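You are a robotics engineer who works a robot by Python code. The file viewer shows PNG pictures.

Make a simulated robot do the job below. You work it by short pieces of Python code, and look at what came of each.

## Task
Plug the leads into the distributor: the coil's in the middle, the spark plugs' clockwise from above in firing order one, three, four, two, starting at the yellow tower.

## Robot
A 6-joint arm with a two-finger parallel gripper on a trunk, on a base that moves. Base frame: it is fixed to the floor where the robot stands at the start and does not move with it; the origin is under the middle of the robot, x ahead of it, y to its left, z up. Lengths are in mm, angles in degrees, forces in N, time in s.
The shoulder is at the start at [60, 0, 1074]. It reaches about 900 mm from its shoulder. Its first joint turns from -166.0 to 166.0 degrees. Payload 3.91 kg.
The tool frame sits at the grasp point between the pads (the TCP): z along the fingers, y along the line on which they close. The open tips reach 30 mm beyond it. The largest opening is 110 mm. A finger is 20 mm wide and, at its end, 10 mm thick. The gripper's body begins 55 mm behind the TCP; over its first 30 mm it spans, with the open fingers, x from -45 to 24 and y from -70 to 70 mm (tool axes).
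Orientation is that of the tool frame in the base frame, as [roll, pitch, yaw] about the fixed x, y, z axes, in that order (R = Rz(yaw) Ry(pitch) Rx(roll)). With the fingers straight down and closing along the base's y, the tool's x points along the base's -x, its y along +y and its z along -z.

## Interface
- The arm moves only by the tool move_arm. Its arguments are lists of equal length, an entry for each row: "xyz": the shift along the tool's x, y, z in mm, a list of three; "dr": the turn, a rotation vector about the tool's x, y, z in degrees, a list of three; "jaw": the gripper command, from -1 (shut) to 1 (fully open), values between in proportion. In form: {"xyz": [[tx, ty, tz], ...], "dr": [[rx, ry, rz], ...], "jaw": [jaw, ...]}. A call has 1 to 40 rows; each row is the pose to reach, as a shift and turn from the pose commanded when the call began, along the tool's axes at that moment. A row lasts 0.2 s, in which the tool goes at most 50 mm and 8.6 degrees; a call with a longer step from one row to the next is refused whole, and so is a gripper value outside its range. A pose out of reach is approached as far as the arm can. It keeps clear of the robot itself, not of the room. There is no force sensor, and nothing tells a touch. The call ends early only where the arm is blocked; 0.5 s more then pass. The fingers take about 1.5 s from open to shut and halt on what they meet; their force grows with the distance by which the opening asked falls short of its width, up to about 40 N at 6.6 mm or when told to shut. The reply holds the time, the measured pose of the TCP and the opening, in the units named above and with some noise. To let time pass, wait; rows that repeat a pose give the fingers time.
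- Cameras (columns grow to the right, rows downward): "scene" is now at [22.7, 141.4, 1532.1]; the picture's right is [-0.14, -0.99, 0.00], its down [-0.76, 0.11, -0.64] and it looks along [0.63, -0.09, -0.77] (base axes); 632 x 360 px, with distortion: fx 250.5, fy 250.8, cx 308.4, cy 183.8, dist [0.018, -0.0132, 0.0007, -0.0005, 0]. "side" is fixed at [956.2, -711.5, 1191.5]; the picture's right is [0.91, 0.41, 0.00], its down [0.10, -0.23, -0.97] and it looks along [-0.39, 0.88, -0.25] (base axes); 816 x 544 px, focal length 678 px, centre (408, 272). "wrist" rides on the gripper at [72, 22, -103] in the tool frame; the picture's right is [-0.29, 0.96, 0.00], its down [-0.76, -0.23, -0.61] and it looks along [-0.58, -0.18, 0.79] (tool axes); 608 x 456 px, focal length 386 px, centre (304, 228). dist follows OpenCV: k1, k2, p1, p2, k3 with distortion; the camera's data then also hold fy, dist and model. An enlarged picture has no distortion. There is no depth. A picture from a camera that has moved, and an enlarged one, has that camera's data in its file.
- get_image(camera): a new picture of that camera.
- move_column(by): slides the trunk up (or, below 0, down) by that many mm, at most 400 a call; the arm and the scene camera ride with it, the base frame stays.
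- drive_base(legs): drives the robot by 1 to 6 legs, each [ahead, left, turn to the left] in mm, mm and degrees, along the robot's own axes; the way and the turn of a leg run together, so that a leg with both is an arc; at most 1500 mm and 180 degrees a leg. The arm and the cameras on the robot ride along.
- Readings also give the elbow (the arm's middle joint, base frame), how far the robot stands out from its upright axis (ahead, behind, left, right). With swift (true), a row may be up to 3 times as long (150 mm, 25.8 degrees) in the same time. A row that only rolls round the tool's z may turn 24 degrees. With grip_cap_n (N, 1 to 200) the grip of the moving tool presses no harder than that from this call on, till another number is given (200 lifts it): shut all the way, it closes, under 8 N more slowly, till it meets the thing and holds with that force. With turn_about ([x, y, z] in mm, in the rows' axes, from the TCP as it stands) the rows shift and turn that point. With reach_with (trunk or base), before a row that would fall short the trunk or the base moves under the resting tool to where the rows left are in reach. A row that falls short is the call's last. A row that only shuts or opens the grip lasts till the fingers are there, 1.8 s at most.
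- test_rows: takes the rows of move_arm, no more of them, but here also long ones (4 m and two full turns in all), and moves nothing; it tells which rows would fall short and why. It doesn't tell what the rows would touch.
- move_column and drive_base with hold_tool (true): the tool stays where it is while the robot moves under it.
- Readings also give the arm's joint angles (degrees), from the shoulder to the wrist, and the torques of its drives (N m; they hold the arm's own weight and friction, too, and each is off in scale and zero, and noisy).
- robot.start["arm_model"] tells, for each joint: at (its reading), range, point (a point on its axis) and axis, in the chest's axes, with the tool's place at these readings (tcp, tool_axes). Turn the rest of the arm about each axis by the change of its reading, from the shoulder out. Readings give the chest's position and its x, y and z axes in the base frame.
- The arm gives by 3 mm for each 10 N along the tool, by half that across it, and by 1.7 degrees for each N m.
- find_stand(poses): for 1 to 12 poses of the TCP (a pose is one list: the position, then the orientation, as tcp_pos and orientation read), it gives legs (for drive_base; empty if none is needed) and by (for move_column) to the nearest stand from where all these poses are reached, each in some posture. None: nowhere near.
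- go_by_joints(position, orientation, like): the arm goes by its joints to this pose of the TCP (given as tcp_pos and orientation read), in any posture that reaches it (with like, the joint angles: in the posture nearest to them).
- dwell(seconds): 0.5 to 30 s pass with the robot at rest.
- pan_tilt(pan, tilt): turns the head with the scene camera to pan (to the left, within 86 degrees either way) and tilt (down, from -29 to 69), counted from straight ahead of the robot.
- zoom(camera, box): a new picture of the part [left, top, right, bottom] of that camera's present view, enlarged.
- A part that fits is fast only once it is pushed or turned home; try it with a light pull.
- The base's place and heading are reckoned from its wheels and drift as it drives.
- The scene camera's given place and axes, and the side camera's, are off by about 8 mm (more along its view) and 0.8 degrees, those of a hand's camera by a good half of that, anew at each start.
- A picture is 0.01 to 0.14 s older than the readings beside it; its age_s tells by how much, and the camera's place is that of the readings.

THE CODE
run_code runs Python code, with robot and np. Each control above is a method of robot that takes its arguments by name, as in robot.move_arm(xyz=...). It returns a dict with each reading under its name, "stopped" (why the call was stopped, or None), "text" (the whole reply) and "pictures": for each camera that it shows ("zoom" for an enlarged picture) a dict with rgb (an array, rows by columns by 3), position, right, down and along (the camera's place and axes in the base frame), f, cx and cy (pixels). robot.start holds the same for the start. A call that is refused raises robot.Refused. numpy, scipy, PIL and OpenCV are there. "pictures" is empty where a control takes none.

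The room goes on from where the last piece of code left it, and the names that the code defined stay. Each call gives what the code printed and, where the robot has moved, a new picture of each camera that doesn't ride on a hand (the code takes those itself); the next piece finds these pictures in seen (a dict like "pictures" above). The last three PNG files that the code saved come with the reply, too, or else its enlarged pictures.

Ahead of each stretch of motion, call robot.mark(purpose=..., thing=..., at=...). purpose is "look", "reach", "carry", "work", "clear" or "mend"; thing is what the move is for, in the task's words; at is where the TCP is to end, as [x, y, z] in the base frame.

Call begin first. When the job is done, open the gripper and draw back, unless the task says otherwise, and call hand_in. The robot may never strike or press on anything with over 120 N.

Request:
begin()

```text
The code runs in /workdir/runs/start0.
clock: 0.0
tcp_pos: [309.3, -163.0, 1128.6]
orientation: [-180.0, 0.0, 180.0]
grip_width: 110.2
joint angles: [33.2, 1.2, 0.0, 101.8, 0.0, 77.0, -33.3]
joint torques: [0.23, -6.23, -0.07, -7.43, -0.06, -0.03, 0.06]
elbow: [40.3, 12.8, 1437.8]
trunk travel left (down, up): [-514.0, 76.0]
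robot x, y, heading: [-1.2, 0.8, -0.0]
stands out: [363.0, 296.0, 296.0, 296.0]
chest position: [0.1, -0.1, 1074.4]
chest axes: [[1.0, 0.0, -0.0001], [0.0, 1.0, -0.0002], [0.0001, 0.0002, 1.0]]
head pan, tilt: [-8.1, 50.3]
at 0 s; pictures: scene, side
```

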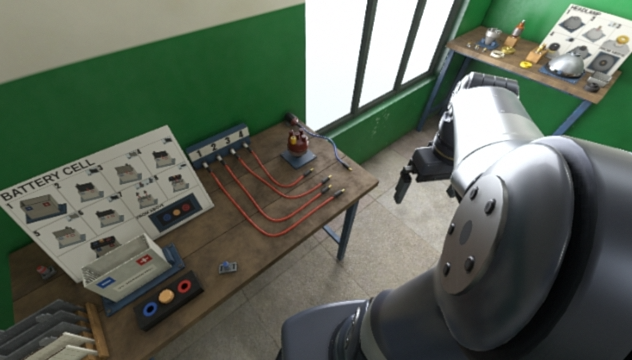

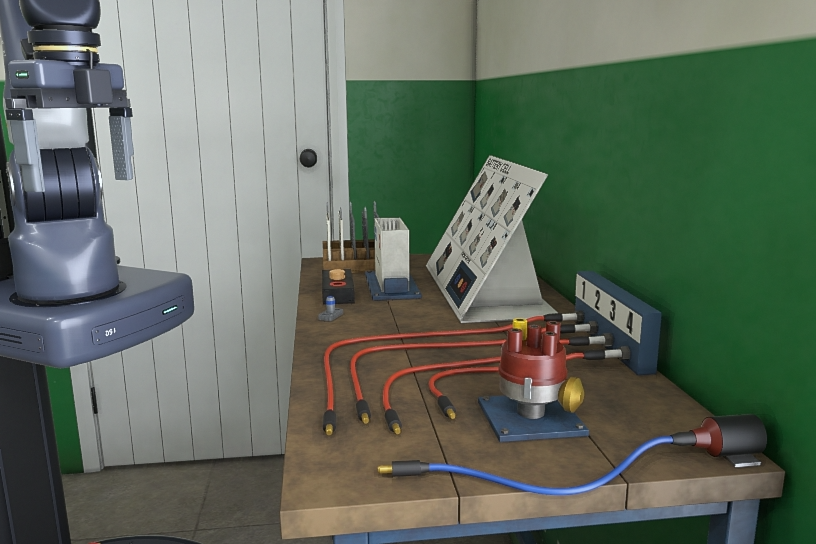

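```python
import json
from PIL import Image
print({k:v for k,v in robot.start.items() if k not in('pictures',)})
for k,p in robot.start['pictures'].items():
    print(k,{a:b for a,b in p.items() if a!='rgb'})
z1=robot.zoom(camera='side',box=[460,290,640,450])
z2=robot.zoom(camera='side',box=[300,370,480,490])
z3=robot.zoom(camera='scene',box=[260,100,370,210])
for i,z in enumerate([z1,z2,z3]):
    p=z['pictures']['zoom']; print(p['rgb'].shape,{a:b for a,b in p.items() if a!='rgb'})
    Image.fromarray(p['rgb']).save(f'z{i}.png')
```

```text
{'stopped': None, 'text': 'clock: 0.0\ntcp_pos: [309.3, -163.0, 1128.6]\norientation: [-180.0, 0.0, 180.0]\ngrip_width: 110.2\njoint angles: [33.2, 1.2, 0.0, 101.8, 0.0, 77.0, -33.3]\njoint torques: [0.23, -6.23, -0.07, -7.43, -0.06, -0.03, 0.06]\nelbow: [40.3, 12.8, 1437.8]\ntrunk travel left (down, up): [-514.0, 76.0]\nrobot x, y, heading: [-1.2, 0.8, -0.0]\nstands out: [363.0, 296.0, 296.0, 296.0]\nchest position: [0.1, -0.1, 1074.4]\nchest axes: [[1.0, 0.0, -0.0001], [0.0, 1.0, -0.0002], [0.0001, 0.0002, 1.0]]\nhead pan, tilt: [-8.1, 50.3]', 'clock': 0.0, 'tcp_pos': [309.3, -163.0, 1128.6], 'orientation': [-180.0, 0.0, 180.0], 'grip_width': 110.2, 'joint angles': [33.2, 1.2, 0.0, 101.8, 0.0, 77.0, -33.3], 'joint torques': [0.23, -6.23, -0.07, -7.43, -0.06, -0.03, 0.06], 'elbow': [40.3, 12.8, 1437.8], 'trunk travel left (down, up)': [-514.0, 76.0], 'robot x, y, heading': [-1.2, 0.8, -0.0], 'stands out': [363.0, 296.0, 296.0, 296.0], 'chest position': [0.1, -0.1, 1074.4], 'chest axes': [[1.0, 0.0, -0.0001], [0.0, 1.0, -0.0002], [0.0001, 0.0002, 1.0]], 'head pan, tilt': [-8.1, 50.3], 'arm_model': {'at': [33.24, 1.18, 0.0, 101.83, 0.0, 76.99, -33.26], 'range': [[-164.0, 164.0], [-84.0, 118.0], [0.0, 0.0], [2.0, 152.0], [-164.0, 164.0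], [-115.0, 115.0], [-172.0, 172.0]], 'point': [[59.9, -0.2, -165.5], [59.9, -0.2, 0.2], [61.8, -1.5, 109.3], [41.1, 12.0, 364.7], [123.0, -41.7, 311.3], [309.2, -163.7, 259.8], [309.2, -163.7, 189.8]], 'axis': [[0.0001, 0.0002, -1.0], [0.5482, 0.8364, 0.0002], [0.0, 0.0, 0.0], [0.5482, 0.8364, 0.0002], [0.8149, -0.5341, -0.2252], [0.5482, 0.8364, 0.0002], [0.0001, 0.0002, -1.0]], 'slides': [False, False, False, False, False, False, False], 'tcp': [309.3, -163.7, 54.8], 'tool_axes': [[-1.0, -0.0002, -0.0001], [-0.0002, 1.0, 0.0002], [0.0001, 0.0002, -1.0]]}}
scene {'position': array([  22.7,  141.4, 1532.1]), 'right': array([-1.408e-01, -9.900e-01,  2.000e-04]), 'down': array([-0.7614,  0.1081, -0.6392]), 'along': array([ 0.6328, -0.0902, -0.769 ]), 'f': 250.5, 'cx': 308.4, 'cy': 183.8, 'fy': 250.8, 'dist': array([ 0.018 , -0.0132,  0.0007, -0.0005,  0.    ]), 'model': 'radial', 'age_s': 0.04}
wrist {'position': array([ 236.7, -141.5, 1232. ]), 'right': array([ 2.898e-01,  9.571e-01, -8.000e-04]), 'down': array([ 0.7598, -0.2296,  0.6082]), 'along': array([ 0.582 , -0.1769, -0.7938]), 'f': 386.1, 'cx': 304.0, 'cy': 228.0, 'age_s': 0.026}
side {'position': array([ 956.2, -711.5, 1191.5]), 'right': array([0.9138, 0.4061, 0.    ]), 'down': array([ 0.1032, -0.2322, -0.9672]), 'along': array([-0.3927,  0.8839, -0.2541]), 'f': 678.0, 'cx': 408.0, 'cy': 272.0, 'age_s': 0.024}
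(544, 816, 3) {'position': array([ 956.2, -711.5, 1191.5]), 'right': array([0.9138, 0.4061, 0.    ]), 'down': array([ 0.1032, -0.2322, -0.9672]), 'along': array([-0.3927,  0.8839, -0.2541]), 'f': 2305.1, 'cx': -74.8, 'cy': -61.2, 'age_s': 0.024}
(544, 816, 3) {'position': array([ 956.2, -711.5, 1191.5]), 'right': array([0.9138, 0.4061, 0.    ]), 'down': array([ 0.1032, -0.2322, -0.9672]), 'along': array([-0.3927,  0.8839, -0.2541]), 'f': 3073.5, 'cx': 489.6, 'cy': -444.3, 'age_s': 0.024}
(357, 632, 3) {'position': array([  22.7,  141.4, 1532.1]), 'right': array([-1.408e-01, -9.900e-01,  2.000e-04]), 'down': array([-0.7614,  0.1081, -0.6392]), 'along': array([ 0.6328, -0.0902, -0.769 ]), 'f': 815.8, 'cx': 294.4, 'cy': 272.2, 'age_s': 0.04}
at 0 s; pictures: z0.png, z1.png, z2.png
```

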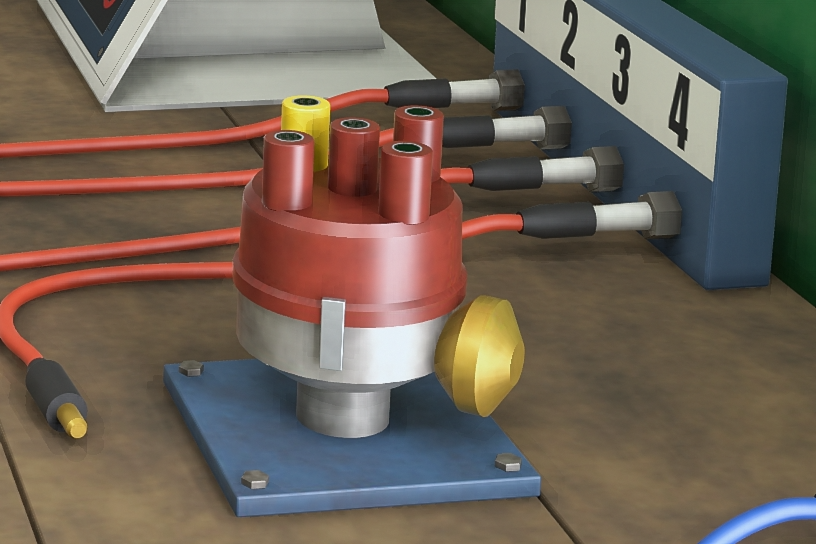

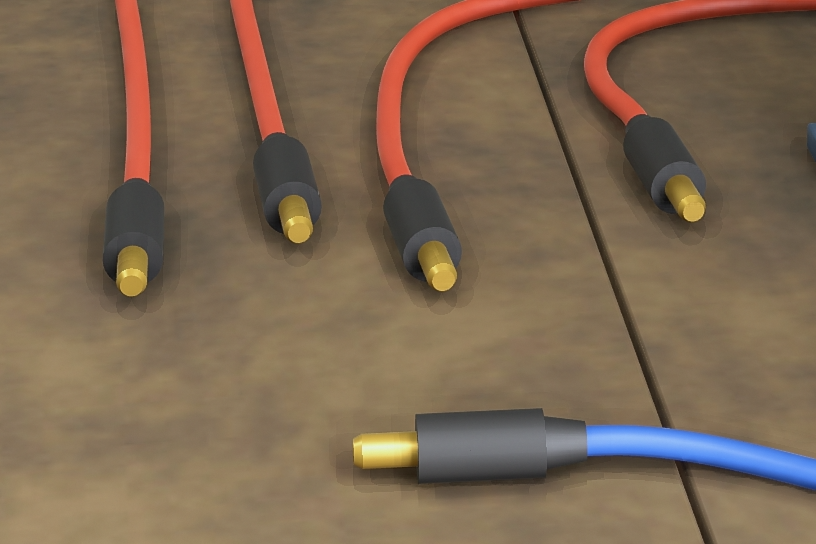

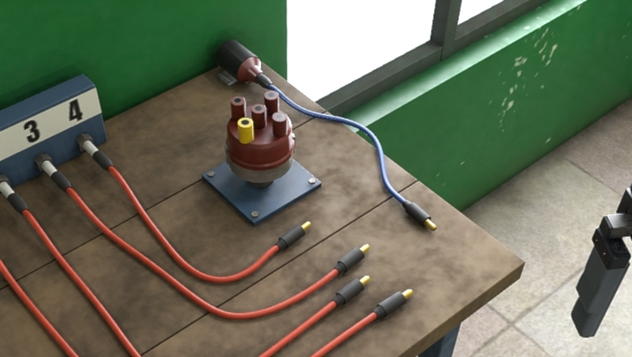

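```python
def save(p,name,scale=1):
    im=Image.fromarray(p['rgb'])
    if scale!=1: im=im.resize((int(im.width*scale),int(im.height*scale)),Image.LANCZOS)
    im.save(name)
P={}
def zoom(cam,box,name):
    p=robot.zoom(camera=cam,box=box)['pictures']['zoom']; P[name]=p; save(p,name+'.png'); return p
P['s_dist']=z1['pictures']['zoom'];P['s_plugs']=z2['pictures']['zoom'];P['c_all']=z3['pictures']['zoom']
zoom('scene',[268,122,328,172],'c_dist')
zoom('scene',[295,155,365,205],'c_plugs')
zoom('scene',[175,110,355,245],'c_leads')
```

```text
at 0 s; pictures: c_dist.png, c_plugs.png, c_leads.png
```

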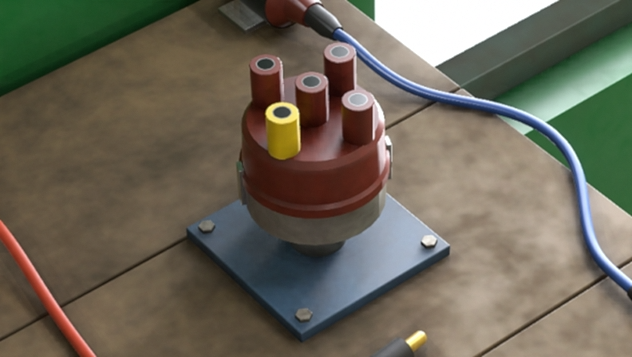

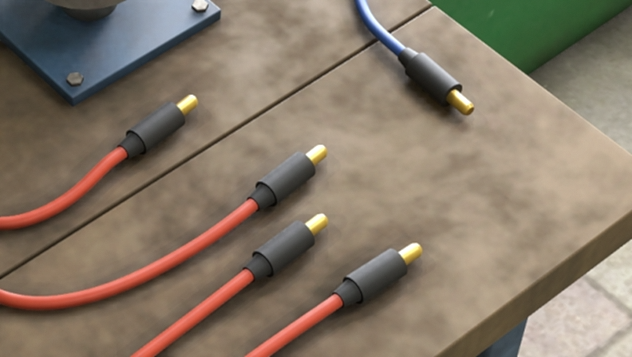

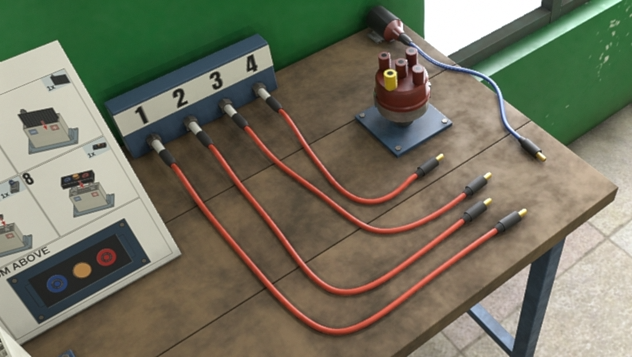

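```python
p=robot.get_image(camera='wrist')['pictures']['wrist'];P['w0']=p;save(p,'w0.png',1.5)
zoom('side',[300,270,780,540],'s_all')
zoom('side',[490,305,580,365],'s_top')
```

```text
at 0 s; pictures: w0.png, s_all.png, s_top.png
```

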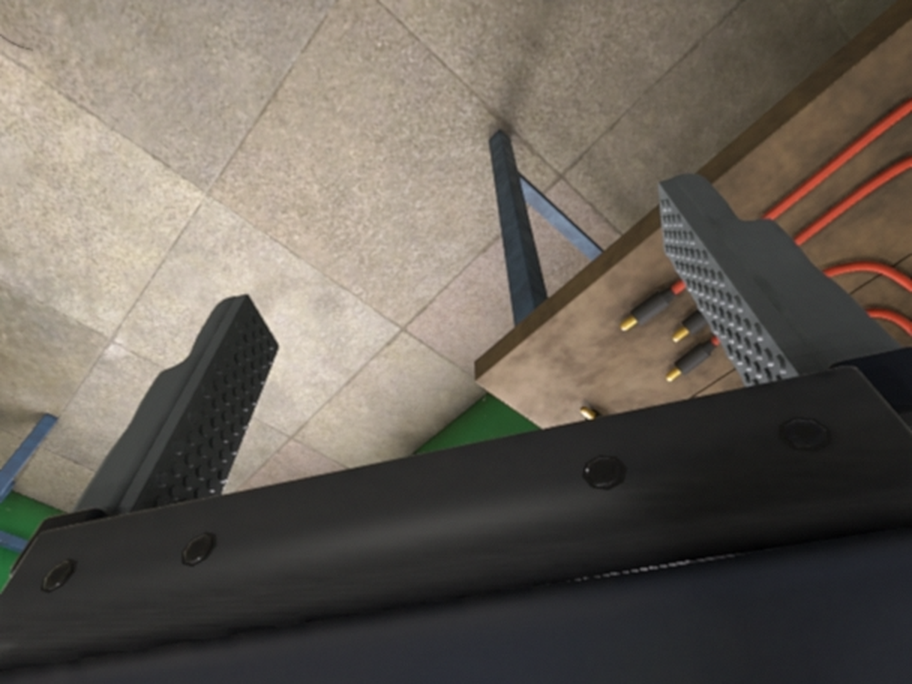

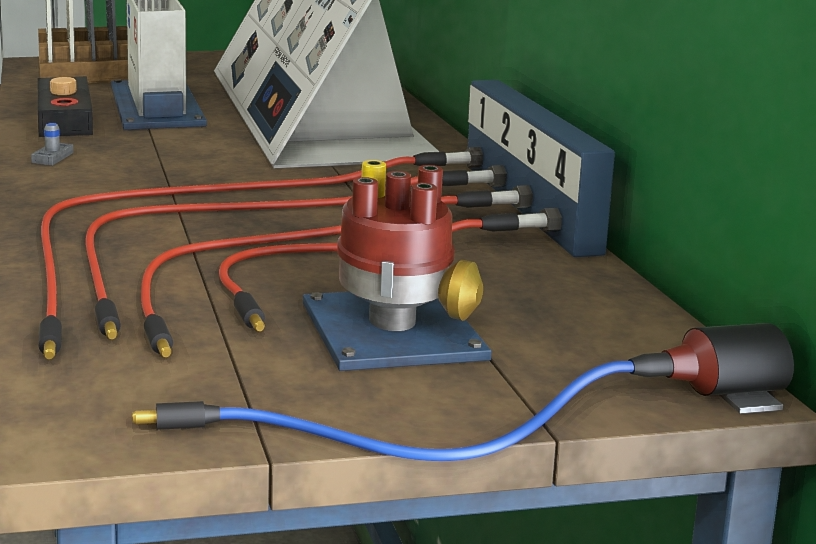

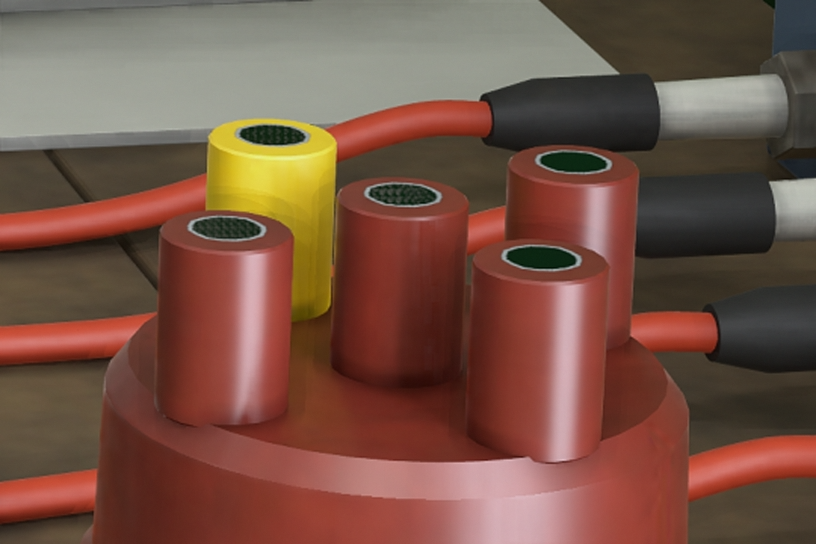

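```python
def ray(p,u,v):
    d=p['along']+p['right']*(u-p['cx'])/p['f']+p['down']*(v-p['cy'])/p.get('fy',p['f'])
    return np.array(p['position'],float),d/np.linalg.norm(d)
def tri(obs):
    A=np.zeros((3,3));b=np.zeros(3);rs=[ray(*o) for o in obs]
    for o,d in rs:
        M=np.eye(3)-np.outer(d,d);A+=M;b+=M@o
    x=np.linalg.solve(A,b)
    return x,[np.linalg.norm(np.cross(x-o,d)) for o,d in rs]
def proj(p,X):
    d=np.asarray(X,float)-p['position'];z=d@p['along']
    return np.array([p['cx']+p['f']*(d@p['right'])/z,p['cy']+p.get('fy',p['f'])*(d@p['down'])/z])
def onz(p,u,v,z):
    o,d=ray(p,u,v);return o+d*(z-o[2])/d[2]
np.set_printoptions(precision=1,suppress=True,linewidth=150)
pts={'Y':(('s_top',273,134),('c_dist',283,112)),'M':(('s_top',402,193),('c_dist',312,81)),'A':(('s_top',227,228),('c_dist',358,100)),
'B':(('s_top',541,258),('c_dist',339,51)),'C':(('s_top',574,161),('c_dist',265,63)),
't1':(('s_plugs',132,286),('c_plugs',419,248)),'t2':(('s_plugs',299,231),('c_plugs',325,218)),'t3':(('s_plugs',442,279),('c_plugs',324,150)),'t4':(('s_plugs',693,210),('c_plugs',195,99)),'tc':(('s_plugs',354,452),('c_plugs',469,110)),
'b1':(('s_plugs',137,183),('c_plugs',340,299)),'b2':(('s_plugs',273,137),('c_plugs',250,273)),'b3':(('s_plugs',400,180),('c_plugs',254,203)),'b4':(('s_plugs',638,121),('c_plugs',123,151)),'bc':(('s_plugs',586,439),('c_plugs',403,52)),
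'bolt1':(('s_dist',255,478),('c_dist',428,241)),'bolt2':(('s_dist',191,367),('c_dist',304,314)),
'corner':(('s_all',0,485),('c_plugs',640,205)),
'sp1':(('s_all',414,160),('c_leads',173,165)),'sp3':(('s_all',457,200),('c_leads',245,127)),'sp4':(('s_all',481,223),('c_leads',279,110)),
'coil':(('s_all',633,367),('c_dist',336,32))}
X={}
for k,o in pts.items():
    X[k],e=tri([(P[n],u,v) for n,u,v in o]);print(k,X[k],np.array(e))
for k in '1234c':
    d=X['t'+k]-X['b'+k];print(k,np.linalg.norm(d),np.degrees(np.arctan2(d[1],d[0])))
for k in 'YCBA':
    d=X[k]-X['M'];print(k,np.linalg.norm(d),np.degrees(np.arctan2(d[1],d[0])))
```

```text
Y [756.6  92.3 916.7] [2.8 2.8]
M [779.3  74.4 917. ] [2.8 2.8]
A [761.1  52.1 916.5] [2.7 2.7]
B [802.2  57.  916.9] [3. 3.]
C [797.7  97.8 916.9] [3. 3.]
t1 [574.1 -75.3 800.4] [3.9 3.9]
t2 [600.2 -30.5 800.9] [3.8 3.8]
t3 [647.2 -39.3 800.9] [3.7 3.7]
t4 [694.1  24.6 801.3] [3.6 3.6]
tc [ 664.4 -125.1  801. ] [4.2 4.2]
b1 [546.6 -26.9 802.4] [3.1 3.1]
b2 [568.2  15.2 802.9] [3.8 3.8]
b3 [613.8   5.2 803. ] [3.8 3.8]
b4 [660.3  69.3 802.5] [3.6 3.6]
bc [712.8 -98.5 801.8] [4. 4.]
bolt1 [765.4  11.3 803.4] [3.6 3.6]
bolt2 [717.3  89.  803.3] [3.7 3.7]
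corner [ 607.1 -203.4  781.2] [2.9 2.9]
sp1 [717.5 417.7 814.5] [4.2 4.2]
sp3 [781.4 316.6 815.3] [4.4 4.4]
sp4 [812.1 265.5 815.8] [4.1 4.1]
coil [949.8  42.9 816.2] [3.1 3.1]
1 55.62203196147791 -60.39313652177977
2 55.836771417363124 -54.94962745071249
3 55.69280567188217 -53.04952142240095
4 56.02286554954652 -52.925329126893395
c 55.25185120790269 -151.18247935746552
Y 28.860847628243807 141.6816497617249
C 29.722980479156174 51.79210474635594
B 28.79398257524852 -37.19951581708926
A 28.85411195012792 -129.16878575410226
at 0 s; pictures: none, as the robot has not moved
```

```python
p=P['c_leads']
L={'1':[(173,165),(190,190),(215,222),(245,260),(275,295),(300,317),(325,329),(345,330),(370,321),(410,294),(450,264),(497,231)],
'2':[(211,146),(232,178),(260,218),(290,253),(315,280),(338,291),(360,290),(390,274),(430,247),(465,220)],
'3':[(245,127),(268,157),(300,183),(335,208),(360,225),(385,231),(410,225),(440,210),(467,194)],
'4':[(279,110),(297,133),(318,165),(340,189),(365,201),(390,196),(417,175)],
'c':[(412,44),(432,60),(460,69),(485,76),(498,92),(503,115),(512,131),(522,140)]}
LW={}
for k,v in L.items():
    zs=[816,806]+[799]*(len(v)-3)+[802]
    w=np.array([onz(p,u,vv,z) for (u,vv),z in zip(v,zs)]);LW[k]=w
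    print(k,np.linalg.norm(np.diff(w,axis=0),axis=1).sum(),w[0],w[-1])
for n,uv in {'corner':(617,186),'front':(395,357),'back':(372,27),'right':(560,143)}.items(): print(n,onz(p,*uv,794))
# sizes
def mm(p,X,px): return px*((X-p['position'])@p['along'])/p['f']
print('boot d',mm(P['s_plugs'],X['tc'],68),'pin d',mm(P['s_plugs'],X['tc'],36),'pin L',mm(P['s_plugs'],X['tc'],63),'boot L',mm(P['s_plugs'],X['tc'],128),'taper',mm(P['s_plugs'],X['tc'],41),'lead',mm(P['s_plugs'],X['tc'],30))
print('tower d',mm(P['s_top'],X['B'],137),'hole',mm(P['s_top'],X['B'],70),'ring',mm(P['s_top'],X['B'],81),'h',mm(P['s_top'],X['B'],182))
zoom('side',[0,50,200,200],'s_grip')
zoom('scene',[385,130,455,210],'c_grip')
zoom('wrist',[400,100,608,280],'w_f')
import importlib
for m in ['mujoco','numba','matplotlib','jax','torch']:
    print(m,importlib.util.find_spec(m) is not None)
```

```text
1 631.1133449990708 [721.5 419.8 816. ] [548.  -25.7 802. ]
2 528.4505824447251 [752.8 367.7 816. ] [572.9  14.3 802. ]
3 426.826385965493 [786.6 318.9 816. ] [618.7   3.3 802. ]
4 317.53968903747324 [817.6 267.5 816. ] [664.7  69.4 802. ]
c 306.8954089930452 [952.9  40.7 816. ] [713.1 -99.2 802. ]
corner [ 609.4 -217.7  794. ]
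front [386.3 132.2 794. ]
back [1041.2  103.8  794. ]
right [ 706.  -158.4  794. ]
boot d 16.197610813761464 pin d 8.575205724932541 pin L 15.006610018631946 boot L 30.489620355315697 taper 9.76620652006206 lead 7.146004770777117
tower d 18.042568078650092 hole 9.218830405149681 ring 10.667503754530347 h 23.968959053389174
mujoco True
numba False
matplotlib False
jax False
torch False
at 0 s; pictures: s_grip.png, c_grip.png, w_f.png
```

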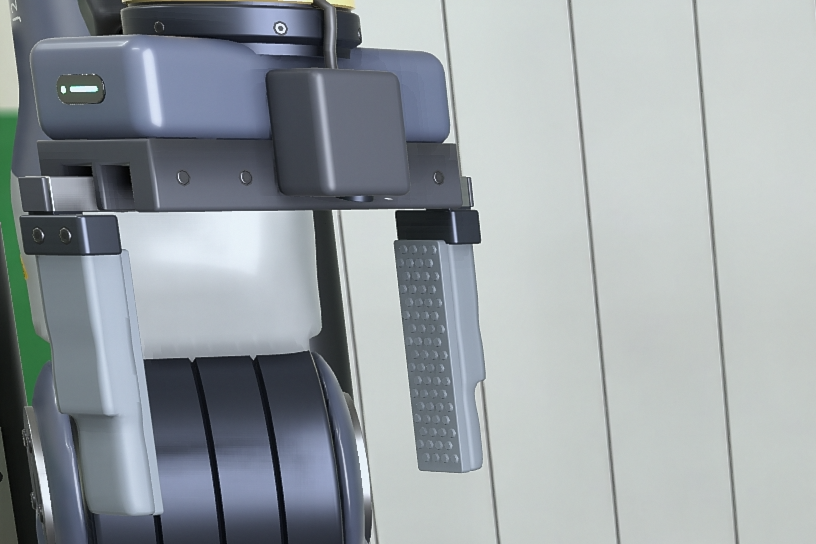

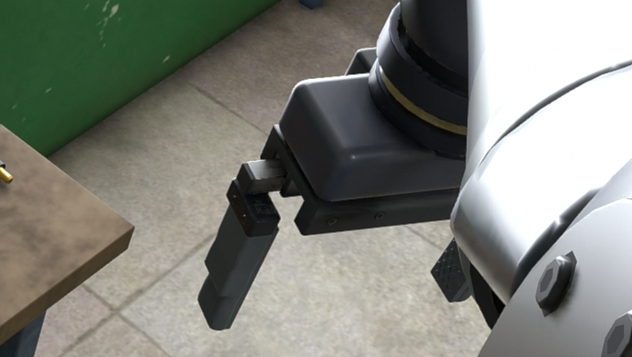

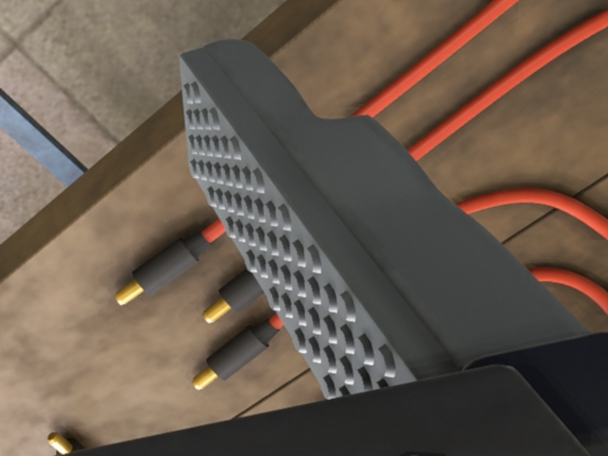

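```python
from scipy.spatial.transform import Rotation as Ro, Slerp
from scipy.optimize import least_squares
AM=robot.start['arm_model']
idx=[0,1,3,4,5,6]
q0=np.array(AM['at'])[idx];AX=np.array(AM['axis'])[idx];PT=np.array(AM['point'])[idx];RG=np.array(AM['range'])[idx]
AX=AX/np.linalg.norm(AX,axis=1)[:,None]
T0=np.array(AM['tcp']);R0=np.array(AM['tool_axes']).T
def fk(q,full=False):
    R=np.eye(3);t=np.zeros(3);js=[]
    for i in range(6):
        js.append(R@PT[i]+t)
        Ri=Ro.from_rotvec(AX[i]*np.radians(q[i]-q0[i])).as_matrix()
        t=R@(PT[i]-Ri@PT[i])+t;R=R@Ri
    return (R@T0+t,R@R0,js) if full else (R@T0+t,R@R0)
def ik(p,R,qs,ch=(0,0,1074.4,0)):
    Rc=Ro.from_euler('z',ch[3],degrees=True).as_matrix()
    p=Rc.T@(np.array(p)-np.array(ch[:3]));R=Rc.T@R
    def f(q):
        a,b=fk(q);return np.r_[a-p,200*Ro.from_matrix(b@R.T).as_rotvec()]
    s=least_squares(f,np.clip(qs,RG[:,0]+.01,RG[:,1]-.01),bounds=(RG[:,0],RG[:,1]))
    return s.x,np.linalg.norm(s.fun)
UP=np.array([0,0,1.])
def hv(a): return np.array([np.cos(np.radians(a)),np.sin(np.radians(a)),0])
def Rpick(head,th):
    a=hv(head);s,c=np.sin(np.radians(th)),np.cos(np.radians(th))
    z=c*a-s*UP;x=s*a+c*UP;return np.c_[x,np.cross(z,x),z]
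def Rins(head,th):
    h=hv(head);s,c=np.sin(np.radians(th)),np.cos(np.radians(th))
    z=-c*UP+s*h;x=-s*UP-c*h;return np.c_[x,np.cross(z,x),z]
def gpt(th,d=6.5):
    s,c=np.sin(np.radians(th)),np.cos(np.radians(th))
    return (np.array([-10+d/c,0,30])+np.array([-10,0,30-d/s]))/2
HEAD={k:np.degrees(np.arctan2(*(X['t'+k]-X['b'+k])[[1,0]])) for k in '1234c'}
TW={'1':'Y','3':'C','4':'B','2':'A','c':'M'}
for ch in [(0,0,1074,0),(100,0,1074,0),(150,-80,1074,0),(150,-80,1140,0),(180,-120,1140,0)]:
  print('chest',ch)
  for k in '43c12':
    for th in ([45] if k!='c' else [45,55,65]):
        G=X['t'+k]-35*hv(HEAD[k]);R=Rpick(HEAD[k],th)
        best=min([ik(G-R@gpt(th),R,[0,30,0+80,0,60,s],ch) for s in(-120,120)],key=lambda r:r[1])
        R2=Rins(6,th);G2=X[TW[k]]+20*UP
        b2=ik(G2-R2@gpt(th),R2,[0,30,80,0,30,0],ch)
        print(k,th,best[0],round(best[1],1),'|',b2[0],round(b2[1],1))
```

```text
chest (0, 0, 1074, 0)
4 45 [-19.2  69.9  65.1 -62.8  49.1 -62.7] 0.0 | [-4.  59.5 59.4  5.2 16.1 -6.4] 0.0
3 45 [-13.8  64.3  80.4 -74.3  42.5 -52. ] 0.0 | [-8.  59.5 59.5 -5.2 16.1  6.4] 0.0
c 45 [  1.7  95.6   2.  -24.8 108.5 -35.9] 61.3 | [-5.9 56.6 65.4  0.3 13.  -0.3] 0.0
c 55 [  3.3  94.5   2.  -19.4 104.9 -35. ] 39.7 | [-5.9 56.7 71.9 -1.2 -3.6  1.1] 0.0
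c 65 [  4.9  93.7   2.  -14.1 101.4 -34.8] 18.2 | [ -5.9  58.5  76.2  -0.3 -19.6   0.2] 0.0
1 45 [-12.6  60.5  92.4 101.6 -43.7 140.7] 0.0 | [-8.1 54.1 70.7 -8.2 10.4  9.5] 0.0
2 45 [-16.7  61.6  88.4 -76.6  43.6 -43.4] 0.0 | [ -3.7  54.2  70.6   8.9  10.4 -10.4] 0.0
chest (100, 0, 1074, 0)
4 45 [-23.3  62.   87.1 107.7 -46.1 136.1] 0.0 | [ -4.8  47.5  84.4  15.1   3.3 -16. ] 0.0
3 45 [-17.4  58.2 100.4 -86.8  41.9 -31.1] 0.0 | [ -9.7  47.5  84.3 -38.6   4.2  41.1] 0.0
c 45 [  2.7  90.9  16.8 -23.3 111.1 -32.2] 0.0 | [ -7.2  45.2  89.  -47.5   1.2  48.3] 0.0
c 55 [  4.   81.5  32.7 -18.2  96.  -29.9] 0.0 | [ -7.3  46.7  94.4   3.8 -16.   -2.9] 0.0
c 65 [  5.7  74.5  44.5 -14.   82.3 -30. ] 0.0 | [ -7.3  49.7  97.8   2.2 -32.6  -1.3] 0.0
1 45 [-16.4  56.3 110.8  90.  -43.5 161.6] 0.0 | [ -9.9  43.3  93.2  63.6  -3.1 -60.8] 0.0
2 45 [-21.3  56.8 107.   93.1 -43.5 156.8] 0.0 | [ -4.6  43.2  93.3 -33.   -1.8  32. ] 0.0
chest (150, -80, 1074, 0)
4 45 [-35.3  61.7  88.  -64.5  51.6 -40.1] 0.0 | [-15.7  43.8  92.  -93.2   6.9 100.1] 0.0
3 45 [-31.4  57.7 102.8 -76.2  46.5 -27.4] 0.0 | [-20.9  44.7  90.2 -84.   10.5  94.5] 0.0
c 45 [ -4.5  80.2  40.7 -17.3 101.  -21.1] 0.0 | [ -18.8   42.1   95.5 -101.7    9.2  111. ] 0.0
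c 55 [ -3.3  73.2  51.4 -14.3  87.8 -20.8] 0.0 | [-19.6  44.  100.5  31.4 -21.7 -21.7] 0.0
c 65 [ -1.8  67.2  61.  -11.5  74.7 -21.7] 0.0 | [-20.2  47.6 103.7  21.4 -37.6 -11.2] 0.0
1 45 [-32.9  56.  113.  103.9 -46.7 164.8] 0.0 | [ -22.2   40.7   98.5 -105.    11.8  116.8] 0.0
2 45 [-36.8  56.6 107.9 106.5 -47.5 158.8] 0.0 | [ -16.6   39.8  100.4 -122.1    8.9  130. ] 0.0
chest (150, -80, 1140, 0)
4 45 [-35.3  71.3  83.7 -68.5  49.4 -33.7] 0.0 | [-15.7  52.5  91.7  38.4 -11.1 -31. ] 0.0
3 45 [-31.4  68.5  98.2 -82.2  45.3 -18.8] 0.0 | [-20.8  53.2  89.9  56.3 -12.6 -45.1] 0.0
c 45 [ -4.5  88.7  34.9 -17.2  98.4 -20.3] 0.0 | [-18.8  51.1  95.1  40.9 -13.8 -31. ] 0.0
c 55 [ -3.3  81.2  47.4 -14.4  83.9 -19.8] 0.0 | [-19.6  53.9  99.2  23.1 -29.3 -12.6] 0.0
c 65 [ -1.8  75.1  57.9 -11.8  70.  -20.7] 0.0 | [-20.2  58.2 101.2  18.3 -45.2  -7. ] 0.0
1 45 [-32.9  68.  108.  -82.7  45.4  -5.6] 0.0 | [-22.2  50.   98.2  43.9 -16.5 -31.2] 0.0
2 45 [-36.8  68.  103.2 -79.6  45.9 -12.3] 0.0 | [-16.6  49.4 100.   28.7 -15.7 -20.3] 0.0
chest (180, -120, 1140, 0)
4 45 [-41.6  71.4  83.5 116.5 -52.  147.4] 0.0 | [-22.   51.2  94.9  48.9 -15.  -36.5] 0.0
3 45 [-39.1  68.5  98.5 104.7 -46.9 162. ] 0.0 | [-27.1  52.2  92.2  63.7 -16.5 -47.5] 0.0
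c 45 [ -8.5  84.8  44.4 -14.3  93.9 -15.7] 0.0 | [-25.4  50.1  97.7  51.2 -17.5 -35.9] 0.0
c 55 [ -7.4  77.9  55.5 -12.3  79.9 -15.6] 0.0 | [-26.6  53.2 101.5  32.8 -32.2 -16.4] 0.0
c 65 [ -6.2  72.2  65.3 -10.3  66.1 -16.5] 0.0 | [-27.6  57.7 103.4  26.9 -47.7  -9.3] 0.0
1 45 [-41.9  68.  108.  -73.9  46.   -5.5] 0.0 | [-29.1  49.3 100.1  54.1 -20.  -35.7] 0.0
2 45 [-45.   68.1 102.5 -71.3  47.3 -12.7] 0.0 | [-23.6  48.4 102.9  40.4 -19.2 -26.2] 0.0
at 0 s; pictures: none, as the robot has not moved
```

```python
un=np.array([0.843,0.537])
res=[]
for bx,by in [(80,0),(120,-70),(160,-130),(200,-190),(240,-250)]:
  for cz in [900,950,1000]:
    ch=(bx,by,cz,0)
    out=[]
    for k,th in [('4',45),('1',45),('c',45),('c',52)]:
        G=X['t'+k]-35*hv(HEAD[k]);R=Rpick(HEAD[k],th)
        b=ik(G-R@gpt(th),R,[-20,60,80,-50 if k!='c' else -10,60,-40],ch)
        R2=Rins(6,th);G2=X[TW[k]]+20*UP
        b2=ik(G2-R2@gpt(th),R2,[0,30,80,0,30,0],ch)
        out.append(f"{k}{th}:{np.round(b[0][2:]).astype(int)}{b[1]:.0f}>{np.round(b2[0][2:]).astype(int)}")
    print(ch[:3],round(396-un@[bx,by]),' '.join(out))
```

```text
(80, 0, 900) 329 445:[ 85 -56  56 -71]0>[71  2 29 -3] 145:[109 -63  50 -58]0>[80 -6 26  7] c45:[ 25 -26 115 -37]25>[76 -1 28  2] c52:[ 23 -22 115 -37]8>[82 -3 16  3]
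(80, 0, 950) 329 445:[ 86 -60  52 -64]0>[75  3 22 -3] 145:[110 -70  47 -48]0>[84 -8 19 10] c45:[ 22 -25 115 -36]16>[80 -2 20  2] c52:[ 20 -21 114 -36]0>[85 -5  8  6]
(80, 0, 1000) 329 445:[ 85 -64  49 -57]0>[78  4 15 -5] 145:[110 -77  45 -37]0>[ 87 -13  11  15] c45:[ 16 -25 115 -35]10>[83 -3 13  3] c52:[ 21 -21 110 -34]0>[ 87 -31   1  32]
(120, -70, 900) 332 445:[ 85 -53  62 -65]0>[ 77 -12  28  16] 145:[111 -57  58 -52]0>[ 85 -21  27  29] c45:[ 36 -20 115 -28]12>[ 81 -16  27  22] c52:[ 38 -17 112 -28]0>[ 87 -30  17  36]
(120, -70, 950) 332 445:[ 86 -56  58 -59]0>[ 81 -16  20  20] 145:[112 -62  53 -43]0>[ 89 -29  20  37] c45:[ 33 -20 115 -27]1>[ 85 -22  20  28] c52:[ 40 -17 107 -26]0>[ 90 -51  11  57]
(120, -70, 1000) 332 445:[ 86 -60  55 -53]0>[ 84 -23  13  28] 145:[112 -68  50 -33]0>[ 91 -44  14  53] c45:[ 32 -19 112 -26]0>[ 88 -34  13  41] c52:[ 40 -16 102 -25]0>[ 93 -94   9 101]
(160, -130, 900) 331 445:[ 85 -50  68 -60]0>[ 82 -24  29  33] 145:[111 -50  64 -47]0>[ 87 -33  30  46] c45:[ 45 -15 115 -21]2>[ 85 -29  29  39] c52:[ 50 -13 108 -20]0>[ 90 -47  22  58]
(160, -130, 950) 331 445:[ 86 -52  63 -55]0>[ 86 -32  22  41] 145:[112 -54  59 -39]0>[ 91 -43  24  57] c45:[ 45 -15 111 -19]0>[ 89 -37  23  49] c52:[ 52 -13 102 -19]0>[ 93 -67  17  78]
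(160, -130, 1000) 331 445:[ 85 -55  60 -49]0>[ 89 -45  16  56] 145:[112 -59  54 -30]0>[ 94 -58  19  73] c45:[ 45 -14 106 -18]0>[ 91 -52  17  65] c52:[ 52 -12  98 -18]0>[ 96 -93  16 105]
(200, -190, 900) 329 445:[ 81 -46  74 -57]0>[ 84 -34  33  48] 145:[108 -44  71 -42]0>[ 87 -41  36  59] c45:[ 53 -10 113 -14]0>[ 85 -38  34  54] c52:[ 58  -9 105 -13]0>[ 90 -56  29  72]
(200, -190, 950) 329 445:[ 82 -48  69 -52]0>[ 87 -43  26  58] 145:[109 -46  65 -35]0>[ 91 -49  30  70] c45:[ 54 -10 107 -13]0>[ 89 -46  28  64] c52:[ 60  -9  99 -12]0>[ 94 -70  25  88]
(200, -190, 1000) 329 445:[ 82 -49  65 -47]0>[ 90 -56  22  72] 145:[109 -49  59 -29]0>[ 94 -61  26  83] c45:[ 54 -10 103 -12]0>[ 92 -59  24  78] c52:[ 60  -9  94 -12]0>[ 96 -87  23 106]
(240, -250, 900) 328 445:[ 76 -42  80 -54]0>[ 83 -41  38  60] 145:[102 -37  77 -38]0>[ 85 -45  43  69] c45:[ 59  -5 111  -6]0>[ 84 -43  40  65] c52:[ 64  -4 103  -6]0>[ 89 -58  36  80]
(240, -250, 950) 328 445:[ 77 -43  76 -50]0>[ 87 -48  33  70] 145:[103 -39  71 -33]0>[ 89 -52  37  78] c45:[ 60  -5 105  -6]0>[ 88 -50  35  74] c52:[65 -4 97 -6]0>[ 92 -69  33  92]
(240, -250, 1000) 328 445:[ 77 -44  72 -46]0>[ 90 -59  28  82] 145:[103 -41  65 -28]0>[ 91 -61  33  89] c45:[ 59  -5 101  -6]0>[ 91 -60  30  86] c52:[65 -4 92 -6]0>[ 95 -81  31 106]
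at 0 s; pictures: none, as the robot has not moved
```

```python
from PIL import ImageDraw
def rd(r):
    return np.array(r['tcp_pos'],float),Ro.from_euler('xyz',r['orientation'],degrees=True).as_matrix()
def zoom(cam,box,name,sv=True):
    r=robot.zoom(camera=cam,box=[float(b) for b in box]);p=r['pictures']['zoom'];p['cam']=cam
    if 'tcp_pos' in r: p['tcp'],p['R']=rd(r);p['w']=r['grip_width'];p['base']=r.get('robot x, y, heading')
    P[name]=p
    if sv: save(p,name+'.png')
    return p
r=robot.zoom(camera='wrist',box=[110,170,230,260]);print([k for k in r])
rs=[robot.get_image(camera='wrist') for i in range(6)]
for r in rs: print(r.get('tcp_pos'),r.get('orientation'),r.get('grip_width'),r['pictures']['wrist']['position'],r['pictures']['wrist']['along']*1000)
a=zoom('wrist',[110,180,230,270],'w0L');b=zoom('wrist',[400,105,520,195],'w0R')
c=zoom('side',[10,150,140,210],'s0F')
tp,tR=rd(robot.start)
for p in (a,b,c):
    print([ (x,y,proj(p,tp+tR@[x,y,30]).round(1).tolist()) for x in(-10,10) for y in(-55.1,55.1)])
print(onz(P['w0'],33,280,0))
```

```text
['stopped', 'text', '5.07 times; it has an f, cx and cy of its own', 'pictures']
None None None [ 236.7 -141.5 1232. ] [ 582.  -176.9 -793.8]
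None None None [ 236.7 -141.5 1232. ] [ 582.  -176.9 -793.8]
None None None [ 236.7 -141.5 1232. ] [ 582.  -176.9 -793.8]
None None None [ 236.7 -141.5 1232. ] [ 582.  -176.9 -793.8]
None None None [ 236.7 -141.5 1232. ] [ 582.  -176.9 -793.8]
None None None [ 236.7 -141.5 1232. ] [ 582.  -176.9 -793.8]
[(-10, -55.1, [407.5, 234.0]), (-10, 55.1, [1725.7, -101.6]), (10, -55.1, [291.8, 42.6]), (10, 55.1, [1705.9, -349.0])]
[(-10, -55.1, [-1061.8, 614.0]), (-10, 55.1, [256.4, 278.4]), (10, -55.1, [-1177.5, 422.6]), (10, 55.1, [236.6, 31.0])]
[(-10, -55.1, [210.2, 307.3]), (-10, 55.1, [722.3, 237.8]), (10, -55.1, [126.9, 301.0]), (10, 55.1, [643.9, 232.9])]
[ 1069.6 -1665.      0. ]
at 0 s; pictures: w0L.png, w0R.png, s0F.png
```

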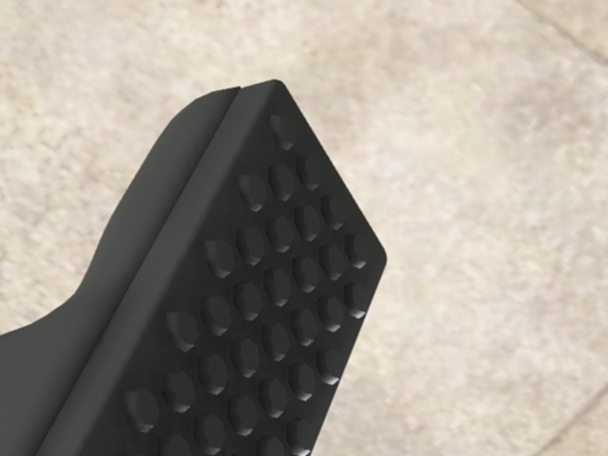

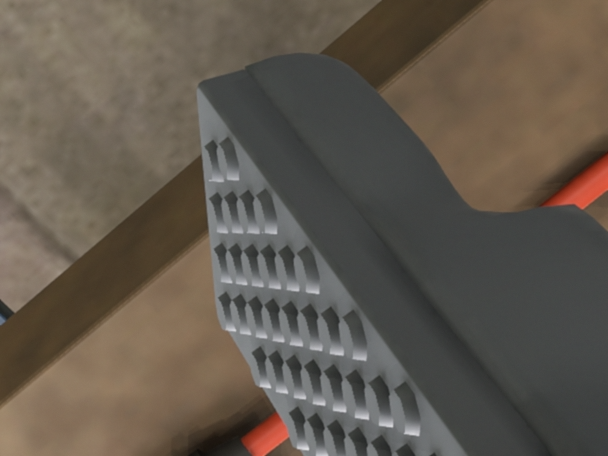

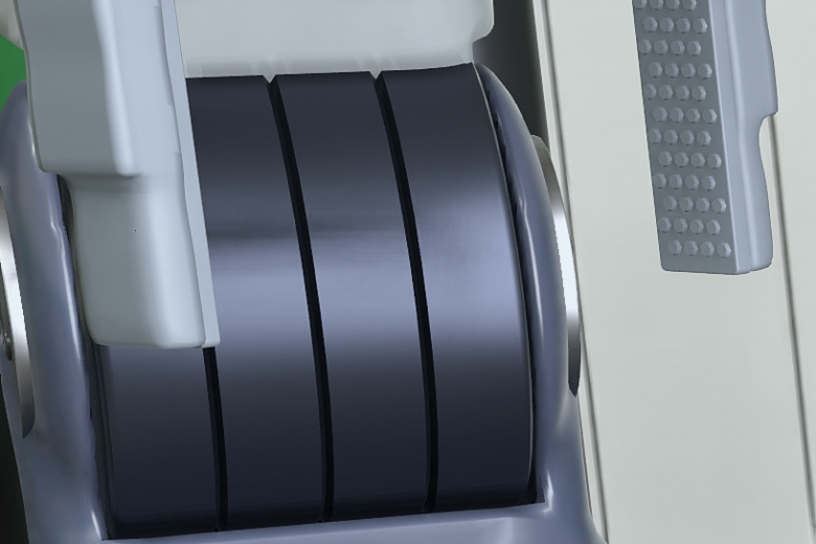

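```python
zoom('wrist',[395,180,505,290],'w0P')
zoom('wrist',[290,210,392,286],'w0C')
zoom('side',[250,470,386,544],'s0C')
```

```text
at 0 s; pictures: w0P.png, w0C.png, s0C.png
```

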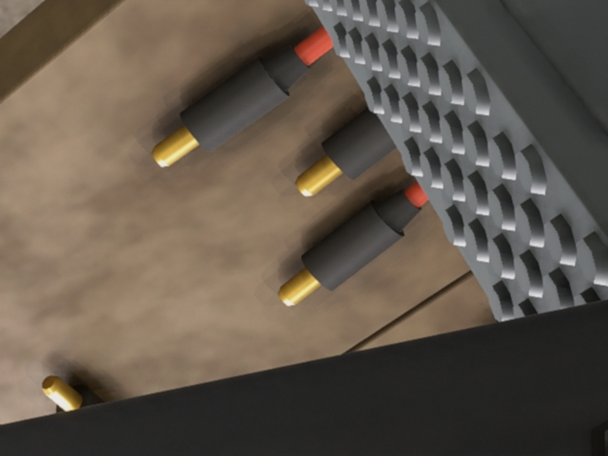

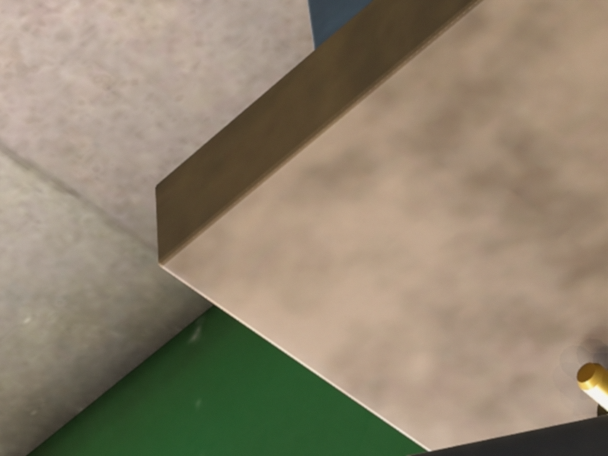

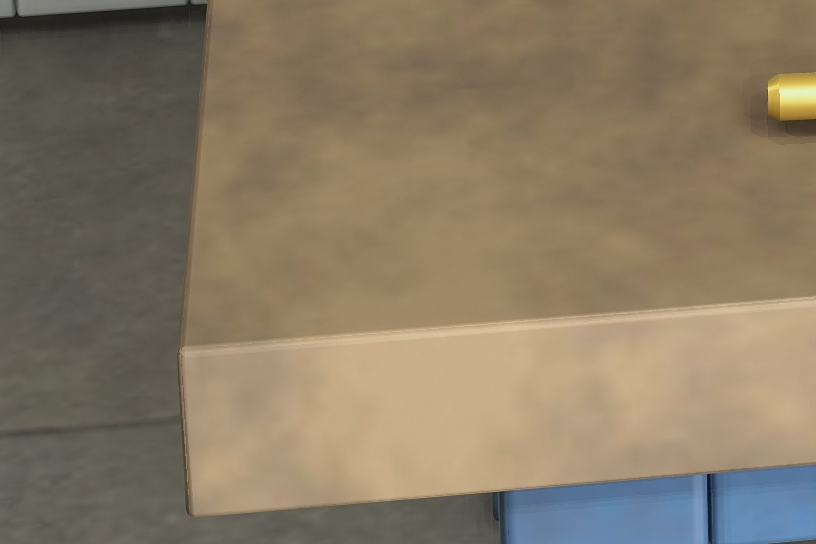

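```python
for n,p in P.items():
    if 'cam' not in p: p['cam']={'s':'side','c':'scene','w':'wrist'}[n[0]]
    p['tcp'],p['R']=tp,tR; p['ep']=0
OBS=[]  # (picture, point name or tool point, u, v, sigma px)
for k,o in pts.items():
    if k in('corner',): continue
    for n,u,v in o: OBS.append((n,k,u,v,4 if k in('sp1','sp3','sp4','coil') else (2.5 if k[0]=='b' and len(k)==2 else 1.5)))
OBS+=[('w0P','t1',158,159,2),('w0P','t2',302,189,2),('w0P','t3',284,298,2),('w0P','tc',49,382,1.5),('w0P','b1',300,54,3),('w0P','b3',411,196,3),
('w0C','corner',160,264,2),('s0C','corner',179,349,2),('c_leads','corner',617,186,1.5),('w0C','cornerB',156,187,2),('s0C','cornerB',188,517,2),('c_leads','cornerB',614,199,1.5),
('w0L',(10,-55.1,30),280,77,3),('w0L',(-10,-55.1,30),389,260,3),('w0R',(10,55.1,30),196,83,3),('w0R',(-10,55.1,30),219,326,3),
('s0F',(-10,-55.1,30),219,346,3),('s0F',(-10,55.1,30),738,275,3),('s0F',(10,55.1,30),661,270,3)]
X['cornerB']=X['corner']-25*UP
CP={'side':np.zeros(6),'scene':np.zeros(6),'wrist':np.zeros(6),'odo':np.zeros(3)}
def fix(p,CP=None):
    CP=CP or globals()['CP'];c=CP[p['cam']]
    B=np.c_[p['right'],p['down'],p['along']]
    U,_,Vt=np.linalg.svd(B);B=U@Vt
    pos=np.array(p['position'],float)+B@c[:3];B=B@Ro.from_rotvec(np.radians(c[3:])).as_matrix()
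    return pos,B
def odo(p,CP,x):
    # world point -> frame of the readings of that epoch
    if p['ep']==0: return x
    o=CP['odo'];c=np.array([600,0,0.])
    return Ro.from_euler('z',o[2],degrees=True).apply(x-c)+c+[o[0],o[1],0]
def cp(p):
    pos,B=fix(p);q=dict(p);q.update(position=pos,right=B[:,0],down=B[:,1],along=B[:,2]);return q
def bundle(OBS,extra=None,verbose=True):
    names=sorted({o[1] for o in OBS if isinstance(o[1],str)})
    def unpack(v):
        return {'side':v[:6],'scene':v[6:12],'wrist':v[12:18],'odo':v[18:21]},{n:v[21+3*i:24+3*i] for i,n in enumerate(names)}
    def f(v):
        C,W=unpack(v);r=[];cache={}
        for n,k,u,vv,s in OBS:
            p=P[n]
            if n not in cache: cache[n]=fix(p,C)
            pos,B=cache[n]
            x=W[k] if isinstance(k,str) else p['tcp']+p['R']@np.array(k,float)
            d=B.T@(x-pos)
            r+=[(p['cx']+p['f']*d[0]/d[2]-u)/s,(p['cy']+p['f']*d[1]/d[2]-vv)/s]
        r+=list(C['side']/[5,5,8,.6,.6,.6])+list(C['scene']/[5,5,8,.6,.6,.6])+list(C['wrist']/[3,3,4,.35,.35,.35])+list(C['odo'])
        zs=np.array([W[k][2] for k in 'YMABC']);r+=list((zs-zs.mean())/.15)
        zs=np.array([W['t'+k][2] for k in '1234c']);r+=list((zs-zs.mean())/.4)
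        if extra: r+=list(extra(C,W))
        return np.array(r)
    v=np.r_[CP['side'],CP['scene'],CP['wrist'],CP['odo'],np.concatenate([X[n] for n in names])]
    s=least_squares(f,v,loss='soft_l1',f_scale=2);C,W=unpack(s.x)
    cov=np.linalg.inv(s.jac.T@s.jac);sd=np.sqrt(np.diag(cov))
    if verbose:
        for k in C: print(k,np.round(C[k],2).tolist())
        for i,n in enumerate(names): print(n,W[n],sd[21+3*i:24+3*i])
        for i,o in enumerate(OBS):
            if np.abs(s.fun[2*i:2*i+2]).max()>1.8: print('res',o,s.fun[2*i:2*i+2]*o[4])
    return C,W
C_,W_=bundle(OBS)
```

```text
side [1.73, -1.83, 8.38, 0.31, -0.51, 0.24]
scene [1.78, -1.7, 2.15, -0.12, 0.69, -0.23]
wrist [1.44, -2.42, -2.63, 0.1, 0.22, -0.28]
odo [0.0, 0.0, 0.0]
A [754.   41.8 923.6] [2.6 2.4 1.9]
B [794.2  46.5 923.7] [2.8 2.6 2. ]
C [789.4  86.7 923.7] [2.7 2.7 2. ]
M [771.5  64.2 923.7] [2.7 2.5 1.9]
Y [749.2  81.8 923.7] [2.6 2.5 1.9]
b1 [541.3 -35.3 812.3] [1.9 1.8 2. ]
b2 [562.4   6.1 812.9] [2.1 2.2 2.1]
b3 [607.4  -4.3 812.6] [2.1 2.  2.1]
b4 [653.2  58.9 812.2] [2.3 2.5 2.3]
bc [ 706.1 -106.9  811.6] [2.6 2.2 2.2]
bolt1 [757.1   1.1 813. ] [2.7 2.5 2.3]
bolt2 [709.2  77.9 812.9] [2.5 2.6 2.3]
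coil [937.8  31.  825.5] [4.1 3.8 3.4]
corner [ 599.7 -228.   803.3] [2.2 1.7 2. ]
cornerB [ 600.  -228.6  772.6] [2.3 1.8 2.2]
sp1 [707.2 400.4 824. ] [4.5 6.9 5. ]
sp3 [770.4 301.2 824.1] [4.4 6.8 4.8]
sp4 [801.1 250.8 824.5] [4.3 6.8 4.7]
t1 [568.9 -83.1 810.7] [2.  1.7 1.9]
t2 [594.5 -39.  810.9] [2.  1.8 2. ]
t3 [641.1 -48.  810.9] [2.2 1.9 2. ]
t4 [686.8  14.8 810.9] [2.4 2.3 2.1]
tc [ 658.4 -132.7  810.9] [2.3 1.8 2. ]
at 0 s; pictures: none, as the robot has not moved
```

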